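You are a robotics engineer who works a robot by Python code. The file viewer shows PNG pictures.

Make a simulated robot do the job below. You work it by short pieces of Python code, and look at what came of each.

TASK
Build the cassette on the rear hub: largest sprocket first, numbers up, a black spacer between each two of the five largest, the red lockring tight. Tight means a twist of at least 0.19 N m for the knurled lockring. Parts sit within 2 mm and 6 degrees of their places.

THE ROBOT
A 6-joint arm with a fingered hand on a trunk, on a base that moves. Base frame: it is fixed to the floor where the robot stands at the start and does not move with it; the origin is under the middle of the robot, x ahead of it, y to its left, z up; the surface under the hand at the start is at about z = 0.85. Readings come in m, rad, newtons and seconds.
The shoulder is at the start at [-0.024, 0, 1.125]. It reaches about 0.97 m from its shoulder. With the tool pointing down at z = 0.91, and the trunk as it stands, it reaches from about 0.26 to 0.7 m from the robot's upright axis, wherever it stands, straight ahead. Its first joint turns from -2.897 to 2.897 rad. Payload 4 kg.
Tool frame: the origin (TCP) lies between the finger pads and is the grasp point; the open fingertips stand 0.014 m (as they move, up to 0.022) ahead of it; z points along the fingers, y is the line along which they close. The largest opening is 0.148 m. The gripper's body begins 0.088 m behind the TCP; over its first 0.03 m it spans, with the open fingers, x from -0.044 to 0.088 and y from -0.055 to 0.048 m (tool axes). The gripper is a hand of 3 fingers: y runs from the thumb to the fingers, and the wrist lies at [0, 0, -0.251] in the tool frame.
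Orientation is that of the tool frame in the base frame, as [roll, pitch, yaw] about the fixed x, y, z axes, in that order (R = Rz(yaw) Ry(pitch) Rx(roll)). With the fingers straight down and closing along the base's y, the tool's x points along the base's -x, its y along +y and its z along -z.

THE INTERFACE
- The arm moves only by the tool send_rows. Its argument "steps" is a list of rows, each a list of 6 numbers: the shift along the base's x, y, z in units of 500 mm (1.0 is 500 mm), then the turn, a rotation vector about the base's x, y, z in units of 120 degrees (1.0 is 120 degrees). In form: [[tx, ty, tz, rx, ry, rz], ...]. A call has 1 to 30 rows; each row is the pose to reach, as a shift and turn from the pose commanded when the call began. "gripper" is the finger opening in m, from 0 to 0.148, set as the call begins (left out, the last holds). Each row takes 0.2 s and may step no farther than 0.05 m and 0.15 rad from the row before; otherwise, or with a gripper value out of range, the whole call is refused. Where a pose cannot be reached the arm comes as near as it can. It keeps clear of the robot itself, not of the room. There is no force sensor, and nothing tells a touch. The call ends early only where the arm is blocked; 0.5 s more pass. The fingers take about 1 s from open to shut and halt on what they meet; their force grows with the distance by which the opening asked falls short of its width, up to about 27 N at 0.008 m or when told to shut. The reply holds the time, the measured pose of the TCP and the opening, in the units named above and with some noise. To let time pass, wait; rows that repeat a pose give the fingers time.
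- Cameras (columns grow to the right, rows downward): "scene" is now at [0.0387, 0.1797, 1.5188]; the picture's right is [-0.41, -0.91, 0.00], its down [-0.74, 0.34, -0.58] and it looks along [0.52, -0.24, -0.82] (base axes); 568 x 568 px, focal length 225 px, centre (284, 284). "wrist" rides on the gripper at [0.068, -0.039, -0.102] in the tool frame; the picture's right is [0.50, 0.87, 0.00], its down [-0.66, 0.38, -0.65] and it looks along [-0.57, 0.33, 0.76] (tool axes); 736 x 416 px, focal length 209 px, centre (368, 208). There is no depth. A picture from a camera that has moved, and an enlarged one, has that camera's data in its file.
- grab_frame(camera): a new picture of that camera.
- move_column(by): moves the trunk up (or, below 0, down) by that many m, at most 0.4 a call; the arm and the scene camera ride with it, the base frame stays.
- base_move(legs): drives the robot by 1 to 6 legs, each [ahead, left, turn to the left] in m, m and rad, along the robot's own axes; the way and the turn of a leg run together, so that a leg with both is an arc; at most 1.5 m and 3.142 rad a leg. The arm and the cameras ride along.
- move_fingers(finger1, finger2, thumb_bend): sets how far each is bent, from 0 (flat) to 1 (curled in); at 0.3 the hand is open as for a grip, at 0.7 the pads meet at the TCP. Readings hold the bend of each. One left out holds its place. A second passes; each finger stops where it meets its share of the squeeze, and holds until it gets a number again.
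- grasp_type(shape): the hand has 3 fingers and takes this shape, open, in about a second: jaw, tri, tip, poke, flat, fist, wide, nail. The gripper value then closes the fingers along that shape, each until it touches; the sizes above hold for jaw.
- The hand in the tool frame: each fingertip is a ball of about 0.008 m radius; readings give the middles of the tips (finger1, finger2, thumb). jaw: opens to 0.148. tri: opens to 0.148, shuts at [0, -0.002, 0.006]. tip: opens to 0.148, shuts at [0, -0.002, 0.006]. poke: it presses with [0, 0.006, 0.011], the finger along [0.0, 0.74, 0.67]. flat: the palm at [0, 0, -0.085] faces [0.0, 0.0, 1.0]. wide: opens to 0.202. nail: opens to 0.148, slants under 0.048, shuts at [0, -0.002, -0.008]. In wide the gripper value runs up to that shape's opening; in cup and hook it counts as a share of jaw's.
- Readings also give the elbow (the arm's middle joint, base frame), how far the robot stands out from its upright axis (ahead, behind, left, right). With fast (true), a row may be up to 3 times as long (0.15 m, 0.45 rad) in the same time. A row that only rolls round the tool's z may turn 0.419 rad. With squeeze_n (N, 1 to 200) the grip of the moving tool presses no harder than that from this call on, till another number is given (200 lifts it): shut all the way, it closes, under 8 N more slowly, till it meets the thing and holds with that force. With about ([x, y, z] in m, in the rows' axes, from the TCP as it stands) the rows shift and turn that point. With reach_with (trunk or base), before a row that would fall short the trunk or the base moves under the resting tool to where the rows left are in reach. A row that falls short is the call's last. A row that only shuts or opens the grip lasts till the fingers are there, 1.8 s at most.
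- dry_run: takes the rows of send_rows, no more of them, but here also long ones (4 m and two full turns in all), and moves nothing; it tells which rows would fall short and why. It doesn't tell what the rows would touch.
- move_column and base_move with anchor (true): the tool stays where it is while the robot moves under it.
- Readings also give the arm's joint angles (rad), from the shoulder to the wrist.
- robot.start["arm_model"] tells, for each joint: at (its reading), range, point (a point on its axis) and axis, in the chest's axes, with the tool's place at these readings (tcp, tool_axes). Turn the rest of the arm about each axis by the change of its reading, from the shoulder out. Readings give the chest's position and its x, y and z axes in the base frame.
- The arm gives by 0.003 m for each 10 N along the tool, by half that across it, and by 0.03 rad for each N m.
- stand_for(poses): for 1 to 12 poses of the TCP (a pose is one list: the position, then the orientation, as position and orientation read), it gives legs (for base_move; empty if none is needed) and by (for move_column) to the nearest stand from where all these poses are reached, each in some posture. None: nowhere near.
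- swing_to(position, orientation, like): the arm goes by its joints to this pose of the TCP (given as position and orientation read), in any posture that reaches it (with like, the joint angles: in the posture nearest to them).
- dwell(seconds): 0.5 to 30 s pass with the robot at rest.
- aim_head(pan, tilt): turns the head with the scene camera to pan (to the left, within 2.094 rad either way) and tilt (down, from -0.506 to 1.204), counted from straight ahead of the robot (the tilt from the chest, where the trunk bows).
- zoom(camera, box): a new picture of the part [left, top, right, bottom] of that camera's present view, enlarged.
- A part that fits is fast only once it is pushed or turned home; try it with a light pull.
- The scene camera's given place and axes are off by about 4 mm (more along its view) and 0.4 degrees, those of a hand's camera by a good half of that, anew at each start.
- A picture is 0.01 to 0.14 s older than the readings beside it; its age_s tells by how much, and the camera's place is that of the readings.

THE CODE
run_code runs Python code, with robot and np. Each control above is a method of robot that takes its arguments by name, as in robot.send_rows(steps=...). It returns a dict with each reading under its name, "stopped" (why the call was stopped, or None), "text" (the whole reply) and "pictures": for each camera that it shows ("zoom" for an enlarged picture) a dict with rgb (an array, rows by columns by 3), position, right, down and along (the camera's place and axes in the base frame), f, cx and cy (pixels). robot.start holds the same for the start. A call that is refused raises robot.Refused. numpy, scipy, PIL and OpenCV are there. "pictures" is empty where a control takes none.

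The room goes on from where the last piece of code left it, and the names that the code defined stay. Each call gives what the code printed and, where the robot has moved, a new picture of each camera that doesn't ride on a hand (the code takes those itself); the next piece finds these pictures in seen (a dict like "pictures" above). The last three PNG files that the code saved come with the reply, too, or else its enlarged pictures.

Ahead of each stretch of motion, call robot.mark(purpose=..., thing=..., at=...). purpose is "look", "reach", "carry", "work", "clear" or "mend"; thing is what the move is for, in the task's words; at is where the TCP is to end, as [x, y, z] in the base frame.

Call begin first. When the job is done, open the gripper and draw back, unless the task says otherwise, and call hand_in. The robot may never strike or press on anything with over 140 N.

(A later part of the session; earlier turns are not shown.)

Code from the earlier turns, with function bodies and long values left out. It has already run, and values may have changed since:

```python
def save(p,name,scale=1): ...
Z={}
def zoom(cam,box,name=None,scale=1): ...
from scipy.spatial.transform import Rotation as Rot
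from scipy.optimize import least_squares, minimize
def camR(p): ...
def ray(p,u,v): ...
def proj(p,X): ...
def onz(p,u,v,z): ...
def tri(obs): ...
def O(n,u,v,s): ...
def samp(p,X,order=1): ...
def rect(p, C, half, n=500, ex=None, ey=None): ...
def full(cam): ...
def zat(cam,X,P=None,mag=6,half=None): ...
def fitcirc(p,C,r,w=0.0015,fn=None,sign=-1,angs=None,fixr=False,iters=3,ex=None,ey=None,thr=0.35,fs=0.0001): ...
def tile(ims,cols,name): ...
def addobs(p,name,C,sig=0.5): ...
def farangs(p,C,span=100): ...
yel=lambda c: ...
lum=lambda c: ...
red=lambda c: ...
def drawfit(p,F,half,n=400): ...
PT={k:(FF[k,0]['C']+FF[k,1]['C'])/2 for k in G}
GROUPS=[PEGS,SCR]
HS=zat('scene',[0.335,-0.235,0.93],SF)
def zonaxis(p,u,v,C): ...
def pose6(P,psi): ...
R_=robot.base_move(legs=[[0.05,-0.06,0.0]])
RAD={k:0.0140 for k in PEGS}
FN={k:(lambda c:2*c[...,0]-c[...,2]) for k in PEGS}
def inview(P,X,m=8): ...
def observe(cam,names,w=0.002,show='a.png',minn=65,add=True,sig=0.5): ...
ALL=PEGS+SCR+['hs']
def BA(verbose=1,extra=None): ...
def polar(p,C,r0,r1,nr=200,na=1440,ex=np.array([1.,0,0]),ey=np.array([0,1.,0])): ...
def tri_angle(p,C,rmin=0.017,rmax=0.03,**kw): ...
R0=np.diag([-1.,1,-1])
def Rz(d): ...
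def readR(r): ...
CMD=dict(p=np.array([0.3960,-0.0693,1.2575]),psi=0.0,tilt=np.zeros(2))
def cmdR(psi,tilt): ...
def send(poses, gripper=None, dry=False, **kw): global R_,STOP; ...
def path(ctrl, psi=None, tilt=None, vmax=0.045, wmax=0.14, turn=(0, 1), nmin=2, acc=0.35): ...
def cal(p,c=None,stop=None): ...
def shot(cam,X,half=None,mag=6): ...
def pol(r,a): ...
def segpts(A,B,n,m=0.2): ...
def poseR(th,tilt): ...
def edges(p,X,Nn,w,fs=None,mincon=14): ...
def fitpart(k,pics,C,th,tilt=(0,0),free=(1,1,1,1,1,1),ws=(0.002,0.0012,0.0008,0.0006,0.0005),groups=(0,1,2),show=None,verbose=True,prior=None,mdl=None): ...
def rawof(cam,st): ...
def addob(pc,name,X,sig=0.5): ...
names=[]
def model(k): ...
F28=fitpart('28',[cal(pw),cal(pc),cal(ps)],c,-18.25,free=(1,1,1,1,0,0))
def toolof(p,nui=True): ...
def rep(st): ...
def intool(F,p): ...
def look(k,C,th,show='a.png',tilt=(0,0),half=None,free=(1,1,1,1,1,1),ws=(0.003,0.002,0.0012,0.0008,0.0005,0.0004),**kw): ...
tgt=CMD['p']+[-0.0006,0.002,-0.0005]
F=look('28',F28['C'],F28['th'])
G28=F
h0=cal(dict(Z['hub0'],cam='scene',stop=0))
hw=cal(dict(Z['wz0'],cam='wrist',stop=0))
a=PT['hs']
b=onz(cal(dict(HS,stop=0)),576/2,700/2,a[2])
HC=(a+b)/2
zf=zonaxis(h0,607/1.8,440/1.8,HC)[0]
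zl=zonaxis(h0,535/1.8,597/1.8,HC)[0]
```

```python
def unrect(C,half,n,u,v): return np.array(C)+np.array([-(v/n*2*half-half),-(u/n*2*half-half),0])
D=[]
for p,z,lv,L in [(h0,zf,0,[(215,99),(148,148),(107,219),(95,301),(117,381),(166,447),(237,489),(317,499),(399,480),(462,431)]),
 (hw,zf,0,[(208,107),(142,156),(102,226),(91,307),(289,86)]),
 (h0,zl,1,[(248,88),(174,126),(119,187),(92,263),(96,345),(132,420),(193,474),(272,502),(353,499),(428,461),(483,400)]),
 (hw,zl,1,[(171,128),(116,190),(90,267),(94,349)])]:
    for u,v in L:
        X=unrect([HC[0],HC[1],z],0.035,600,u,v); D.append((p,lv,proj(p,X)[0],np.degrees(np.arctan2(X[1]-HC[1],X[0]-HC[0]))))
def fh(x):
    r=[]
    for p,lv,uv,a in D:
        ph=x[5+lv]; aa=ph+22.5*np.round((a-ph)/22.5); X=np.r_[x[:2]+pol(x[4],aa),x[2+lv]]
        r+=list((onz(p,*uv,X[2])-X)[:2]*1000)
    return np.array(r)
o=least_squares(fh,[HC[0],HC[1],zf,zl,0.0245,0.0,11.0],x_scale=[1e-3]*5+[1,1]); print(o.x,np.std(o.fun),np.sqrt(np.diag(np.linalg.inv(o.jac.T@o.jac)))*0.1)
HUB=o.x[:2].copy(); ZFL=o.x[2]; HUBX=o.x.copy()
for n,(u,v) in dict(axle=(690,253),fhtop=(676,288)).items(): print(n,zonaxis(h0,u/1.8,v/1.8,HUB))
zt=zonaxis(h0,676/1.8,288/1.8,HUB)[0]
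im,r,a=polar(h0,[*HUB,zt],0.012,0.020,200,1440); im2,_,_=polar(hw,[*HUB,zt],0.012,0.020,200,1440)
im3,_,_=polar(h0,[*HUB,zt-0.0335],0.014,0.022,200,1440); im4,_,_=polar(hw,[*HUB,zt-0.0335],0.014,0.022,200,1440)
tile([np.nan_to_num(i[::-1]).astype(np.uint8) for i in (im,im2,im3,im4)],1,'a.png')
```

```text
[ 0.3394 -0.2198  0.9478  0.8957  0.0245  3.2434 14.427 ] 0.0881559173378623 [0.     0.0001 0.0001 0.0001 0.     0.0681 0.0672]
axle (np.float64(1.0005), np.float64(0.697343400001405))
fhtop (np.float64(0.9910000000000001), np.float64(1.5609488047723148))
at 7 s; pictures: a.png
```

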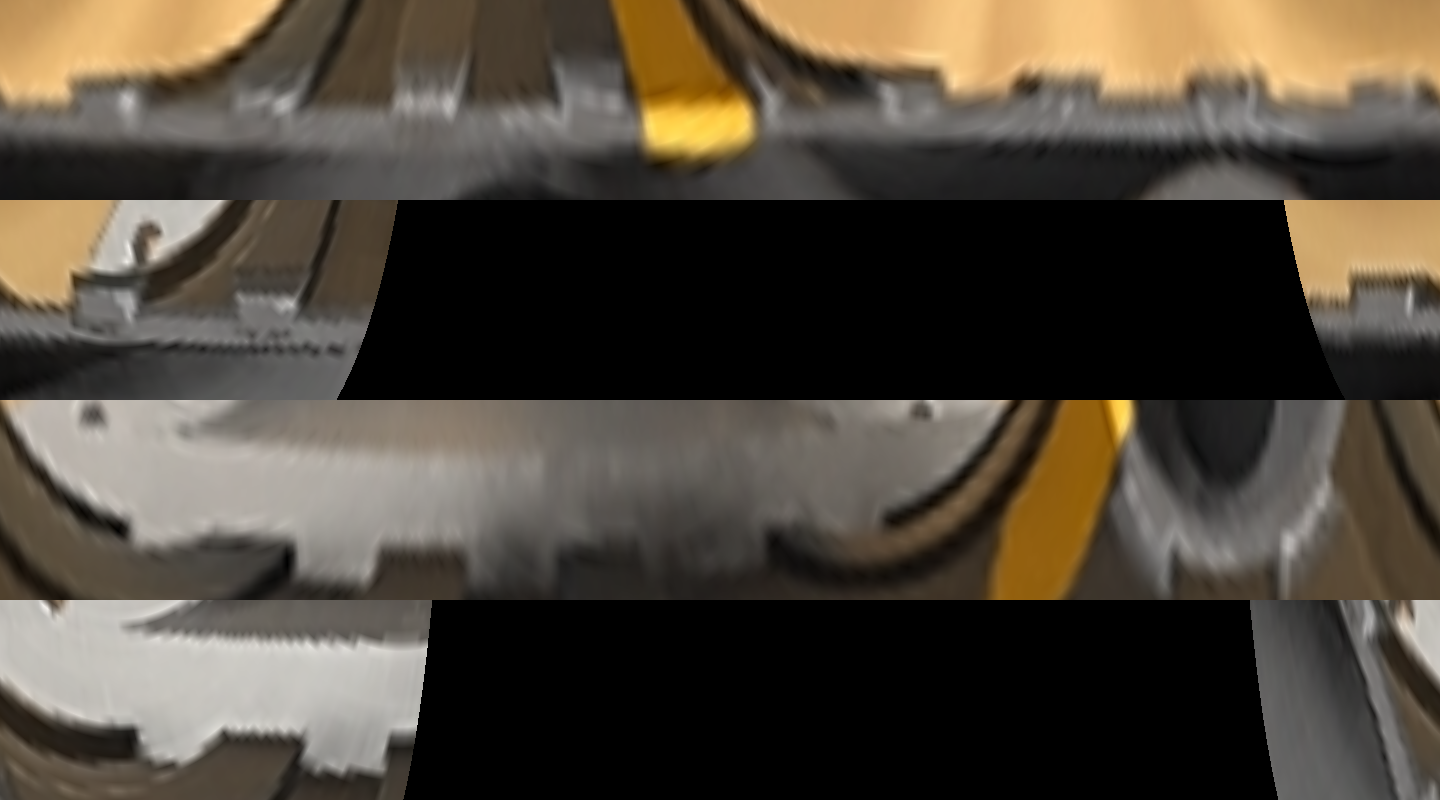

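```python
KEY=172.3; ZTOP=0.9912
def carry(tgt,psi,zarc=1.075,tilt=None,lift=0.012,vmax=0.045):
    p=CMD['p'].copy(); save_=dict(CMD)
    pre=[(p+[0,0,lift*0.35],CMD['psi'],CMD['tilt']),(p+[0,0,lift],CMD['psi'],CMD['tilt'])]
    CMD['p']=pre[-1][0]; tgt=np.array(tgt,float)
    mid=p*0.55+tgt*0.45
    pl=path([p+[0,0,0.04],[*(p*0.93+tgt*0.07)[:2],p[2]+0.11],[mid[0],mid[1],zarc+0.005],[tgt[0],tgt[1],zarc],[tgt[0],tgt[1],tgt[2]+0.03],tgt],psi=psi,tilt=tilt,turn=(0.02,0.93),vmax=vmax,wmax=0.145)
    CMD.update(save_); return pre+pl
tgt=np.array([HUB[0],HUB[1],1.0035])
pl=carry(tgt,-199.2); print(len(pl))
for p,a,t in pl: print(np.round(p,3),round(a),round(np.linalg.norm(p[:2]-HUB),3),end=' | ')
send(pl,dry=True)
robot.mark(purpose='carry',thing='largest sprocket (28) onto the hub',at=[float(HUB[0]),float(HUB[1]),0.963])
send(pl)
def held(k,G,**kw):
    P=full('wrist');P['cam']='wrist';P=cal(P); t,R=toolof(P); C=t+R@G['ct']; Rp=R@G['Rt']
    n=Rp[:,2]; th=np.degrees(np.arctan2(Rp[1,0],Rp[0,0]))
    return look(k,C,th,tilt=(-n[1],n[0]),**kw)
F=held('28',G28)
save(shot('scene',[*HUB,0.99],0.06),'b.png',1.8)
```

```text
26
[ 0.667 -0.088  0.883] -30 0.353 | [ 0.667 -0.088  0.891] -30 0.353 | [ 0.666 -0.089  0.908] -31 0.352 | [ 0.66  -0.091  0.932] -37 0.345 | [ 0.649 -0.096  0.957] -45 0.334 | [ 0.637 -0.1    0.976] -53 0.321 | [ 0.625 -0.105  0.992] -61 0.307 | [ 0.611 -0.111  1.006] -69 0.293 | [ 0.598 -0.116  1.018] -77 0.279 | [ 0.585 -0.121  1.028] -85 0.264 | [ 0.571 -0.127  1.038] -93 0.249 | [ 0.557 -0.133  1.046] -101 0.234 | [ 0.542 -0.138  1.052] -110 0.219 | [ 0.528 -0.144  1.058] -118 0.203 | [ 0.513 -0.15   1.063] -126 0.187 | [ 0.497 -0.156  1.067] -134 0.17 | [ 0.481 -0.163  1.07 ] -142 0.153 | [ 0.465 -0.169  1.073] -150 0.135 | [ 0.448 -0.176  1.074] -158 0.117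 | [ 0.43  -0.183  1.074] -166 0.098 | [ 0.411 -0.191  1.073] -174 0.077 | [ 0.39  -0.2    1.071] -182 0.054 | [ 0.366 -0.209  1.064] -190 0.029 | [ 0.344 -0.218  1.044] -198 0.005 | [ 0.339 -0.22   1.017] -199 0.0 | [ 0.339 -0.22   1.004] -199 0.0 | every row is in reach
fingertips at the last pose, as now bent (base frame): [[0.382, -0.268, 0.998], [0.276, -0.231, 0.998], [0.361, -0.157, 0.998]]
stop 5 t 12.4 cmd [ 0.3394 -0.2198  1.0035] -199.2 read-cmd mm [ 0.  -0.4 11.5] mrad [-7.9 -2.5 -2.9] w 0.0 q [0.494, 0.016, 0.0, 2.251, 0.082, 0.756, 1.358] chest [-0.0048, -0.0596, 1.1293]
  tips [[0.0077, 0.0025, 0.0069], [-0.004, 0.0009, 0.004], [0.0, -0.0084, 0.0053]] [0.7, 0.72, 0.7]
28 C [ 339.05 -219.51 1004.4 ] th 174.55 tilt deg [-5.69  6.14] sd [0.06 0.02 0.09 0.96 1.86 2.16]
    [(0, 18, 161, -0.03, 0.385), (1, 10, 252, -0.266, 0.463), (2, 14, 144, -0.157, 0.256)]
    [(0, 14, 161, -0.02, 0.132), (2, 5, 144, 0.06, 0.101)]
  in tool: c mm [-1.62  0.6  10.11] key 166.33 tilt [ 4.19 -7.01]
at 12 s; pictures: scene, a.png, b.png
```

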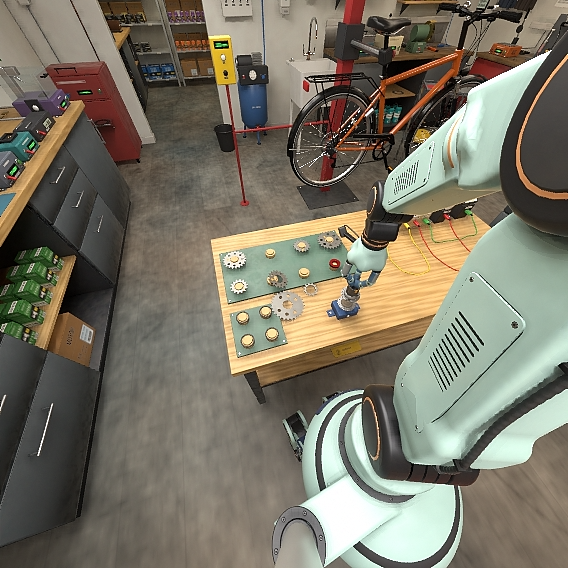

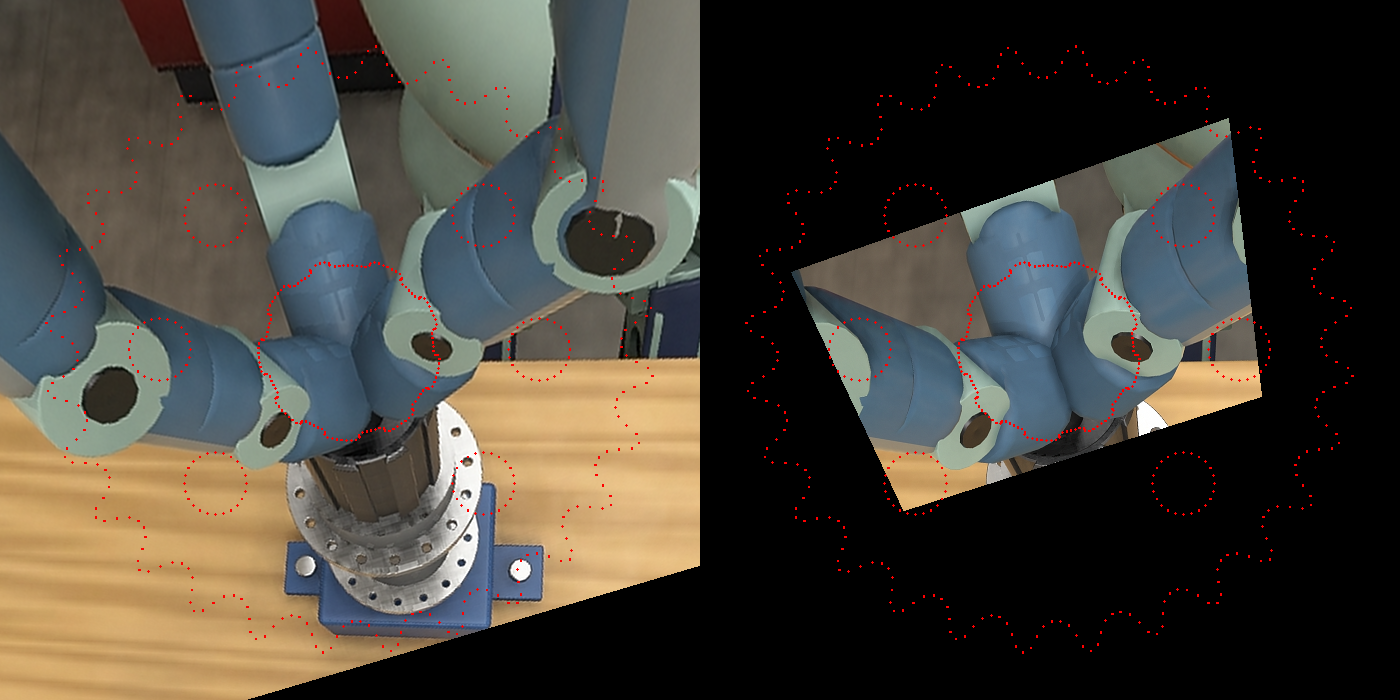

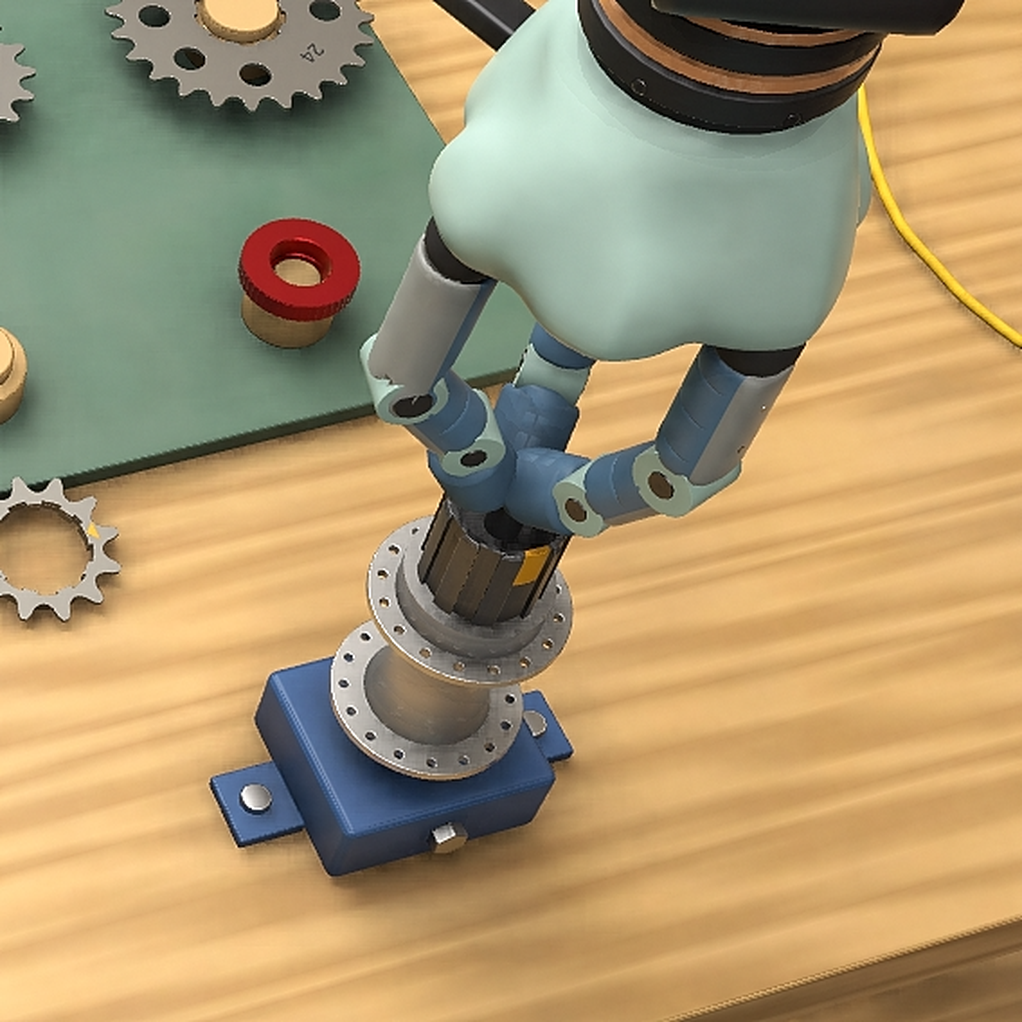

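```python
print(R_['text'])
SF=full('scene')
save(zoom('scene',[245,245,340,340]),'a.png',2)
save(zoom('scene',[215,220,345,350]),'b.png',2)
save(full('wrist'),'c.png',2)
```

```text
t: 12.4
position: [0.3394, -0.2202, 1.015]
orientation: [3.135, -0.005, -0.338]
width: 0.0
shape: jaw
bend: [0.7, 0.72, 0.7]
fingertips: [[0.0077, 0.0025, 0.0069], [-0.004, 0.0009, 0.004], [0.0, -0.0084, 0.0053]]
joint angles: [0.494, 0.016, 0.0, 2.251, 0.082, 0.756, 1.358]
elbow: [0.1128, -0.0841, 1.4911]
joints allow a turn about the tool's z of: [1.571, -4.363]
trunk travel left (down, up): [-0.275, 0.042]
robot x, y, heading: [0.0514, -0.0614, 0.001]
stands out: [0.395, 0.279, 0.354, 0.26]
chest position: [-0.0048, -0.0596, 1.1293]
chest axes: [[0.9915, -0.0001, -0.1303], [0.0001, 1.0, -0.0003], [0.1303, 0.0003, 0.9915]]
head pan, tilt: [-0.428, 0.956]
at 12 s; pictures: a.png, b.png, c.png
```

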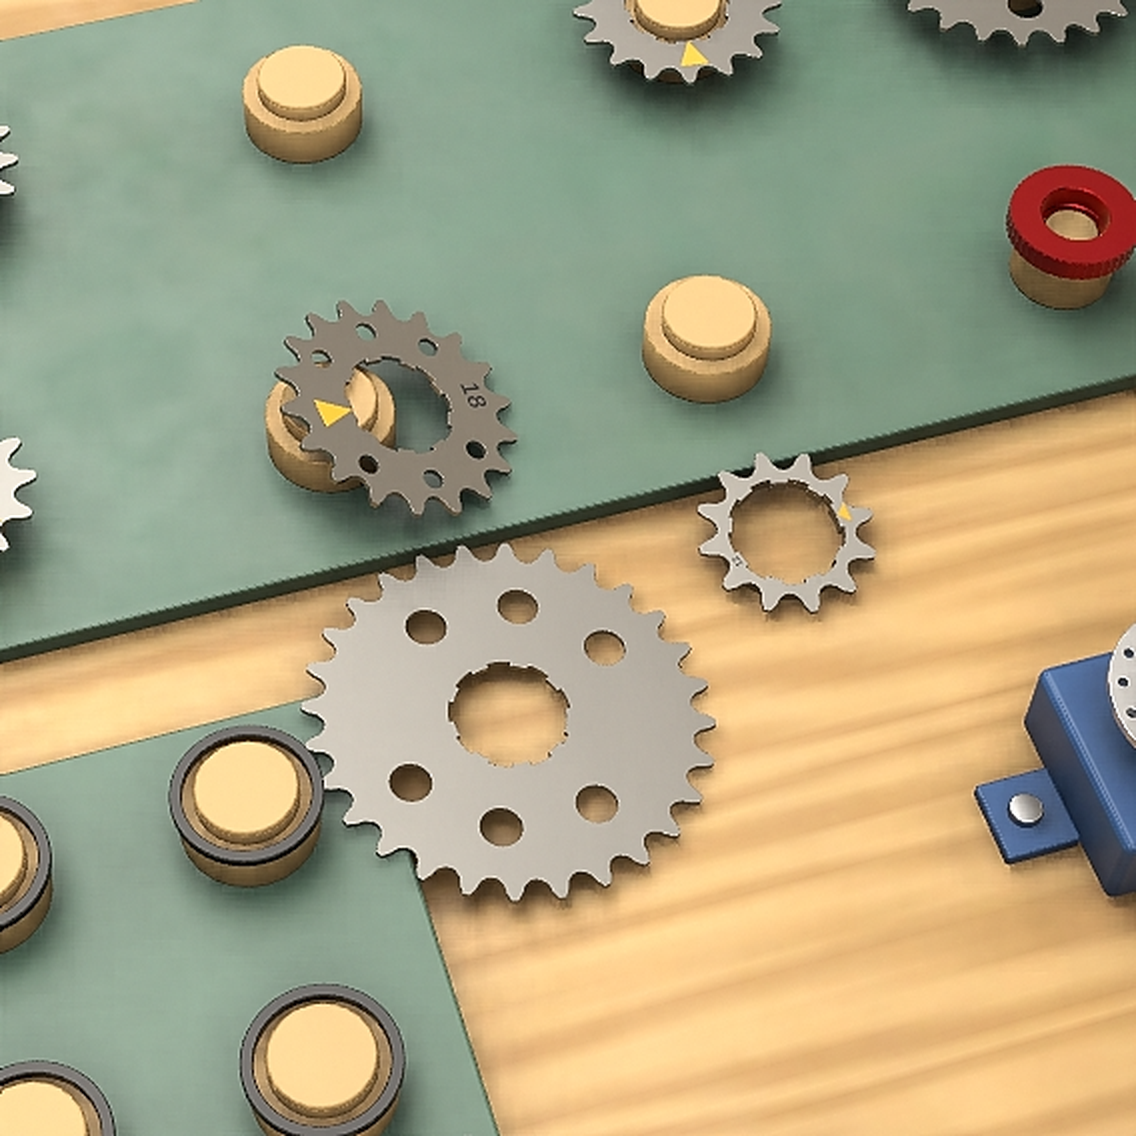

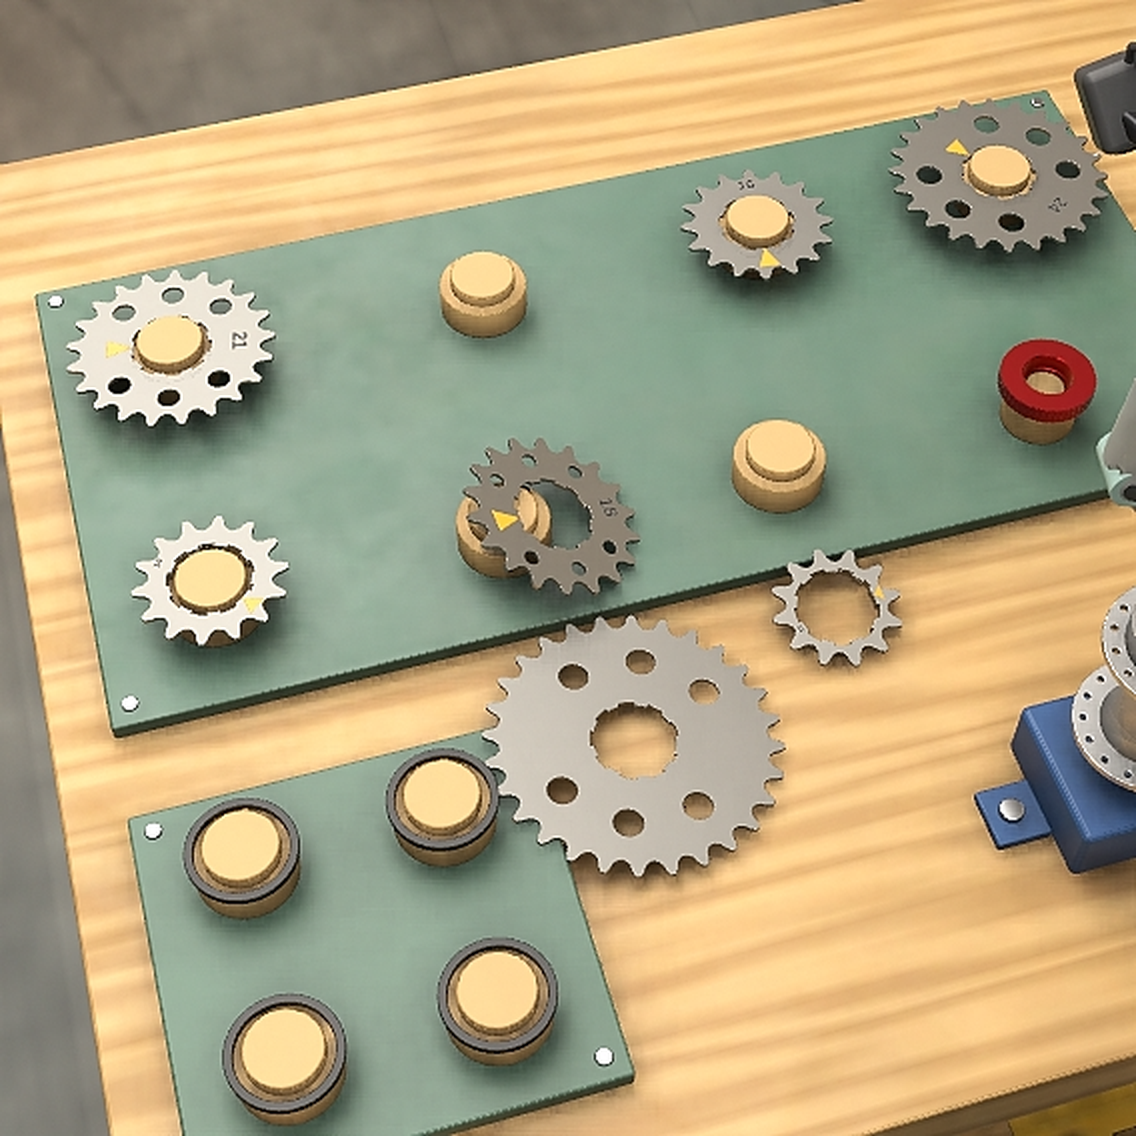

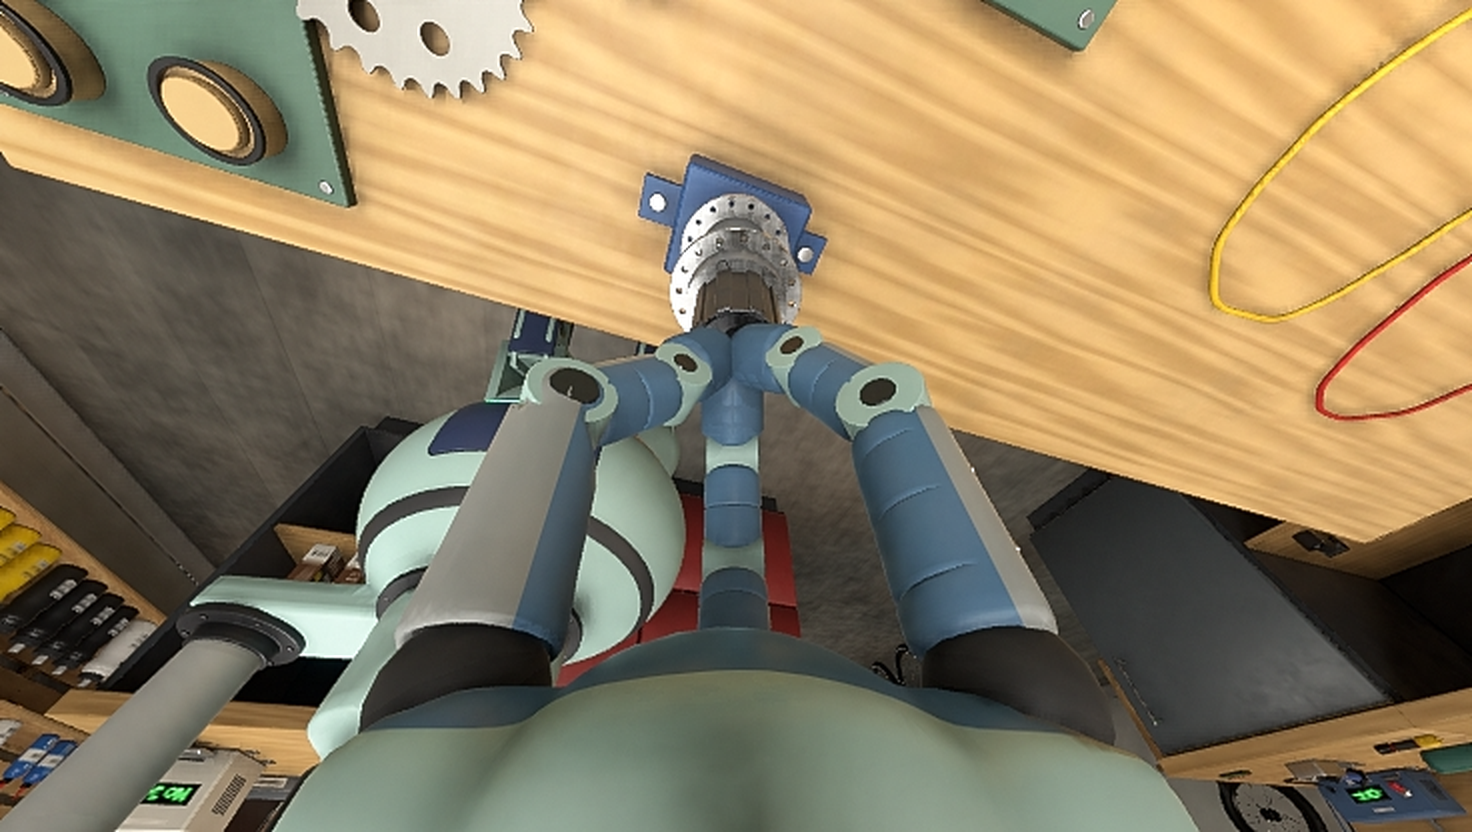

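```python
PT['hs2']=np.array([0.3328,-0.2665,PT['hs'][2]]); RAD['hs2']=0.0045; FN['hs2']=red
observe('wrist',['hs','hs2','s4','m4','spD','spC'],0.003,'a.png',minn=60); observe('scene',ALL,0.001,None)
GROUPS.append(['hs','hs2'])
BA(1); rep(5)
ps=shot('scene',[0.425,-0.06,0.855],0.07); pw=shot('wrist',[0.40,-0.06,0.855],0.07)
tile([rect(ps,[0.425,-0.06,0.855],0.08,800),rect(pw,[0.425,-0.06,0.855],0.08,800)],2,'b.png')
tile([rect(shot('scene',[0.455,-0.16,0.855],0.04),[0.455,-0.16,0.855],0.04,800),rect(shot('scene',[0.525,-0.065,0.87],0.05),[0.525,-0.065,0.87],0.05,800)],2,'c.png')
```

```text
wrist hs [ 0.19 -1.16] 4.17 0.07 107 
wrist hs2 [ 0.24 -0.91] 4.38 0.06 111 
wrist s4 [ 0.79 -2.48] 2.86 0.06 120 
wrist m4 [-0.38 -0.94] 2.93 0.03 112 
wrist spD [ 0.68 -3.06] 13.93 0.06 58 REJ
scene 28 [-0.22  0.24] 13.9 0.19 85 
scene 24 [-0.02  0.04] 13.85 0.16 94 
scene 21 [-0.05  0.01] 13.83 0.18 77 
scene 18 [-0.32  0.16] 13.93 0.14 44 REJ
scene 16 [0.02 0.11] 13.87 0.16 93 
scene 14 [-0.11 -0.08] 13.9 0.1 112 
scene 12 [-0.26  0.23] 13.92 0.17 76 
scene spA [0.   0.04] 13.9 0.11 104 
scene spB [ 0.   -0.02] 13.91 0.09 106 
scene spC [-0.03 -0.01] 13.92 0.09 115 
scene spD [-0.04 -0.02] 13.9 0.09 114 
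scene s1 [ 0.13 -0.02] 2.95 0.09 111 
scene s2 [-0.32  0.15] 3.58 0.15 72 REJ
scene s3 [-0.02 -0.01] 2.92 0.08 115 
scene s4 [-0.03 -0.02] 2.94 0.06 120 
scene m1 [ 0.07 -0.01] 3.03 0.1 108 
scene m2 [0.04 0.03] 2.99 0.09 112 
scene m3 [-0.08  0.02] 3.03 0.1 47 REJ
scene m4 [1.05 0.93] 4.06 0.19 53 REJ
scene hs [-0.15  0.04] 4.43 0.08 102 
scene [-1.08  1.45  1.5   4.83  6.85 -4.47] sd [0.98 1.29 1.76 0.87 1.15 1.55]
wrist [ 0.22  0.83  0.18  1.44  1.43 -0.67] sd [0.4  1.29 1.54 1.57 1.38 1.58]
rms px 0.07975337344496326 cost 11.096535515921298 155
('scene', 1) [ 0.02 -0.01  0.01  0.01  0.02  0.  ]
('scene', 2) [-0.    0.    0.02 -0.02 -0.    0.  ]
('scene', 5) [-0.   -0.01 -0.01  0.03  0.01 -0.01]
('wrist', 0) [ 0.11 -0.52 -0.06  2.48  1.18 -0.83]
('wrist', 1) [ 0.19  0.06  0.32 -1.21  0.2   1.48]
('wrist', 2) [-0.29  0.16  0.37 -0.51 -0.22  1.03]
('wrist', 3) [ 0.03 -0.09 -0.05  0.28  0.51  0.1 ]
('wrist', 5) [-0.02  0.45 -0.58 -0.4  -1.04 -2.07]
5 cam [ 0.3407 -0.2194  1.0145] -read mm [ 1.3  0.8 -0.5] mrad [-0.1 -0.2 -0.2]
5 adj [ 0.3407 -0.2192  1.0153] -read mm [1.3 1.  0.3] mrad [1.9 0.6 0.7]
at 12 s; pictures: a.png, b.png, c.png
```

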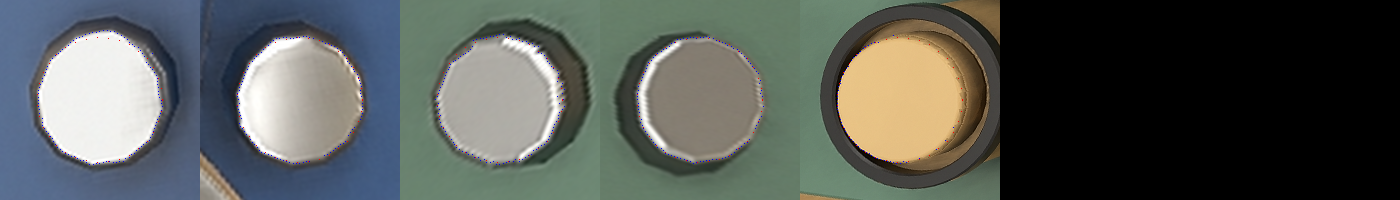

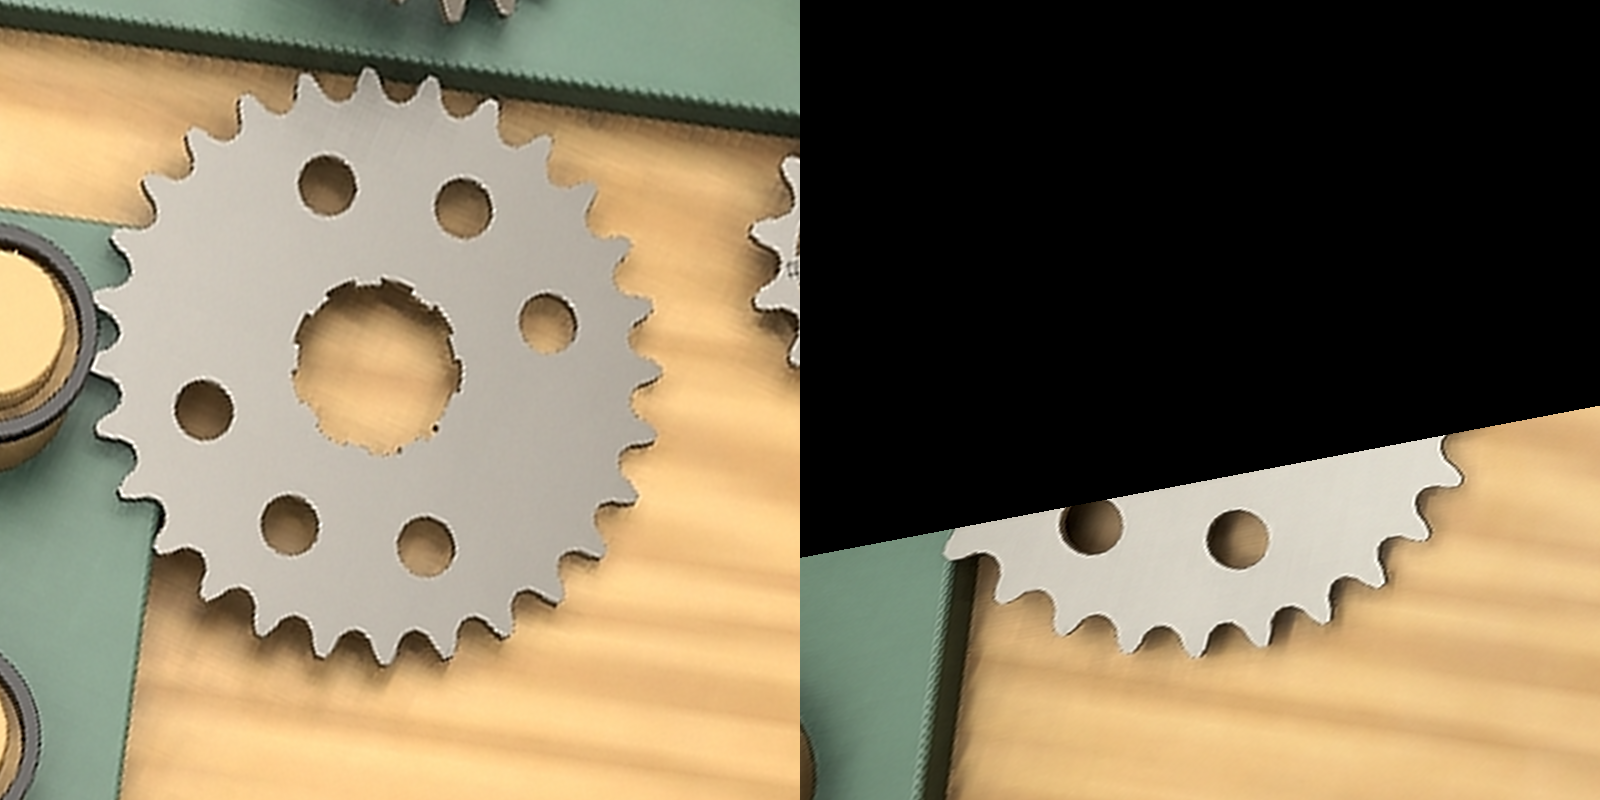

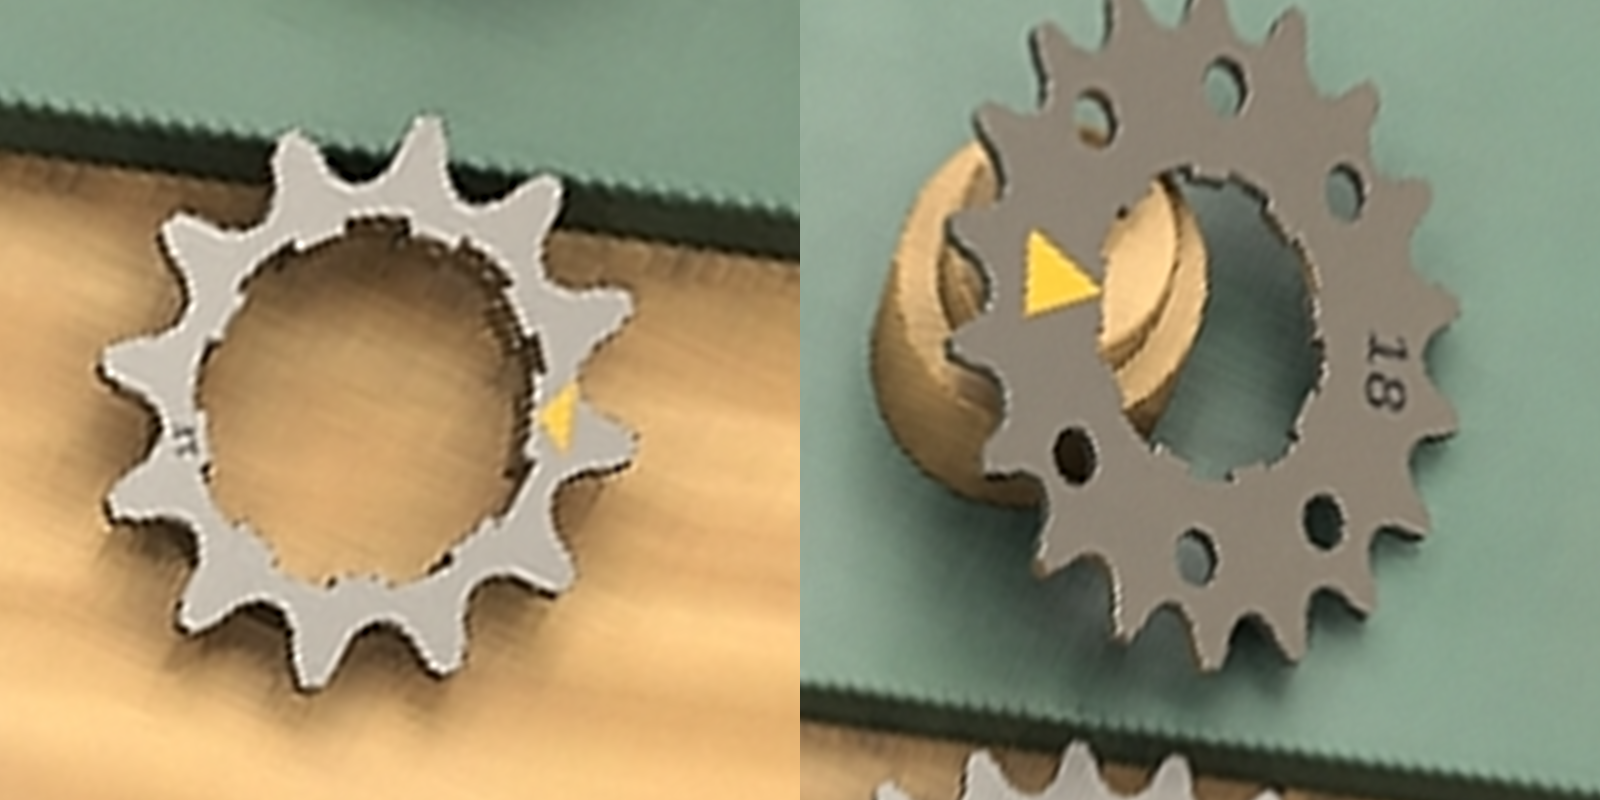

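```python
def mirror(k):
    m,n,g=model(k); return m*[1,-1],n*[1,-1],g
ps=shot('scene',[0.432,-0.055,0.855],0.07); pw=shot('wrist',[0.40,-0.06,0.855],0.07)
for th in (60,-120):
    Fm=fitpart('28',[ps],[0.4318,-0.0552,0.8545],th,(0.06,0),ws=(0.003,0.002,0.0015,0.001,0.001),mdl=mirror('28'),show='a.png' if th>0 else 'b.png',free=(1,1,0,1,1,1))
    Fm=fitpart('28',[ps,pw],Fm['C'],Fm['th'],Fm['tilt'],ws=(0.002,0.0015,0.001,0.0007),mdl=mirror('28'))
```

```text
28 C [431.88 -55.45 854.5 ] th 61.24 tilt deg [ 5.32 -0.81] sd [0.01 0.01 0.   0.37 0.8  0.68]
    [(0, 18, 161, 0.066, 1.129), (1, 247, 252, 0.004, 0.087), (2, 143, 144, -0.003, 0.069)]
28 C [432.31 -55.69 853.64] th 61.25 tilt deg [ 5.29 -0.94] sd [0.02 0.01 0.04 0.33 0.76 0.62]
    [(0, 17, 161, 0.055, 1.129), (1, 245, 252, 0.023, 0.092), (2, 142, 144, -0.016, 0.075)]
    [(1, 88, 252, 0.07, 0.085), (2, 40, 144, 0.016, 0.107)]
28 C [431.86 -55.46 854.5 ] th -118.77 tilt deg [ 5.32 -0.8 ] sd [0.01 0.01 0.   0.36 0.79 0.67]
    [(0, 153, 161, 0.003, 0.08), (1, 247, 252, -0.006, 0.09), (2, 143, 144, -0.01, 0.073)]
28 C [432.3  -55.69 853.63] th -118.75 tilt deg [ 5.28 -0.93] sd [0.02 0.01 0.04 0.33 0.75 0.61]
    [(0, 153, 161, -0.016, 0.089), (1, 245, 252, 0.023, 0.092), (2, 143, 144, -0.015, 0.077)]
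    [(1, 88, 252, 0.064, 0.079), (2, 40, 144, 0.015, 0.102)]
at 12 s; pictures: a.png, b.png
```

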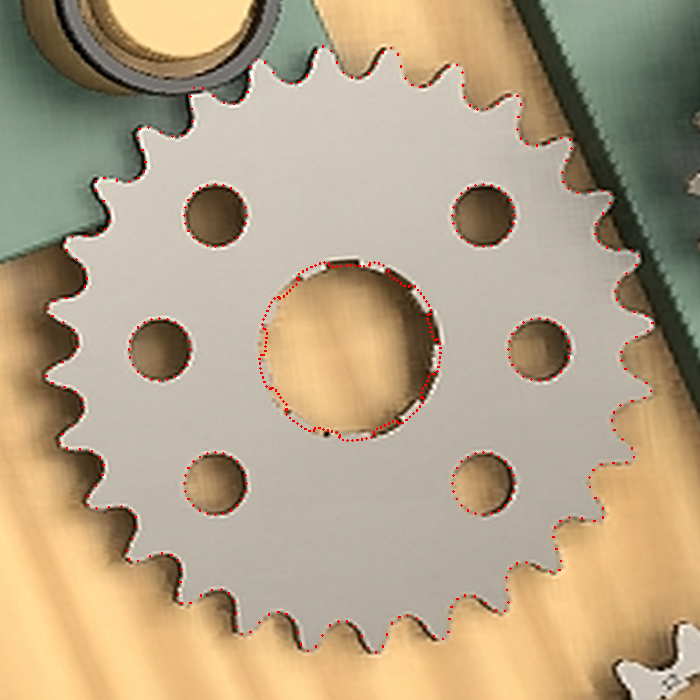

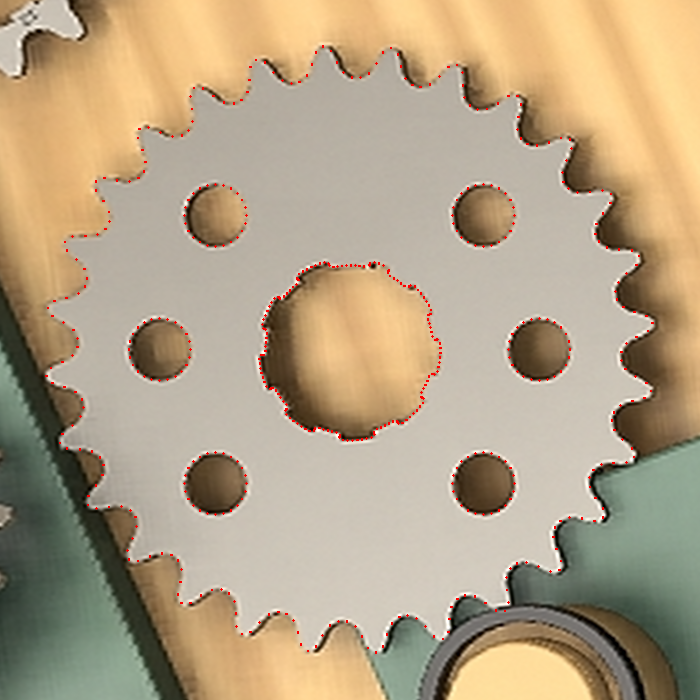

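```python
W5=cal(dict(full('wrist'),cam='wrist'))
for n,(u,v) in dict(g1=(1030,522),g2=(1110,476),g3=(1045,545),r1=(690,482),r2=(780,500),l1=(390,420),l2=(255,535),l3=(420,428)).items(): print(n,onz(W5,u/2,v/2,0.0))
ZT=0.8467
E=np.array([onz(W5,u/2,v/2,ZT) for u,v in [(10,167),(300,248),(520,309),(940,426),(1200,497)]]); print(E)
ed=np.polyfit(E[:,1],E[:,0],1); print(ed,np.degrees(np.arctan(ed[0])))
def sideR(phi,thumb_up,pitch=0):
    z=np.array([np.cos(np.radians(phi))*np.cos(np.radians(pitch)),np.sin(np.radians(phi))*np.cos(np.radians(pitch)),np.sin(np.radians(pitch))])
    up=np.array([0,0,1.]); y=up-z*(up@z); y/=np.linalg.norm(y); y=-y if thumb_up else y
    return np.array([np.cross(y,z),y,z]).T
def P6(p,R): return [*map(float,p),*map(float,Rot.from_matrix(R).as_euler('xyz'))]
D0=np.array([0.274,-0.087,0.848])
for phi,phi2 in ((-8,61),(10,43),(25,28)):
    d=np.r_[pol(1,phi),0]; d2=np.r_[pol(1,phi2),0]
    L=[P6([0.432,-0.056,0.865],Rz(-180)@R0),P6(D0+[0,0,0.013],Rz(-180)@R0),P6(D0-d*0.038,sideR(phi,False)),P6(D0-d*0.10,sideR(phi,False)),P6(np.r_[HUB,1.03]-d2*0.038,sideR(phi2,True,6)),P6(np.r_[HUB,0.97]-d2*0.038,sideR(phi2,True,6))]
    print(phi,robot.stand_for(poses=L)['text'].replace('\n',' '),'|',robot.stand_for(poses=L[2:4])['text'].replace('\n',' '),'|',robot.stand_for(poses=L[4:])['text'].replace('\n',' '))
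save(zoom('wrist',[100,180,736,416]),'a.png',2)
```

```text
g1 [-0.9112 -1.8294  0.    ]
g2 [-0.5683 -1.9493  0.    ]
g3 [-1.0681 -2.0232  0.    ]
r1 [-0.9106 -0.273   0.    ]
r2 [-0.959  -0.6653  0.    ]
l1 [-0.7666  0.8087  0.    ]
l2 [-1.6417  1.6592  0.    ]
l3 [-0.7886  0.7164  0.    ]
[[ 0.2953  0.1844  0.8467]
 [ 0.2758  0.0472  0.8467]
 [ 0.2577 -0.0829  0.8467]
 [ 0.2091 -0.4283  0.8467]
 [ 0.1661 -0.7457  0.8467]]
[0.1391 0.2693] 7.91746565304244
-8 legs: [[-0.075, -0.225, 0.0]] by: 0.0 | legs: [[-0.075, -0.225, 0.0]] by: 0.0 | legs: [] by: 0.0
10 legs: [[-0.075, 0.15, 0.0]] by: 0.0 | legs: [[-0.075, 0.15, 0.0]] by: 0.0 | legs: [] by: 0.0
25 legs: [[-0.075, 0.075, 0.0]] by: 0.0 | legs: [[-0.075, 0.075, 0.0]] by: 0.0 | legs: [] by: 0.0
at 12 s; pictures: scene, a.png
```

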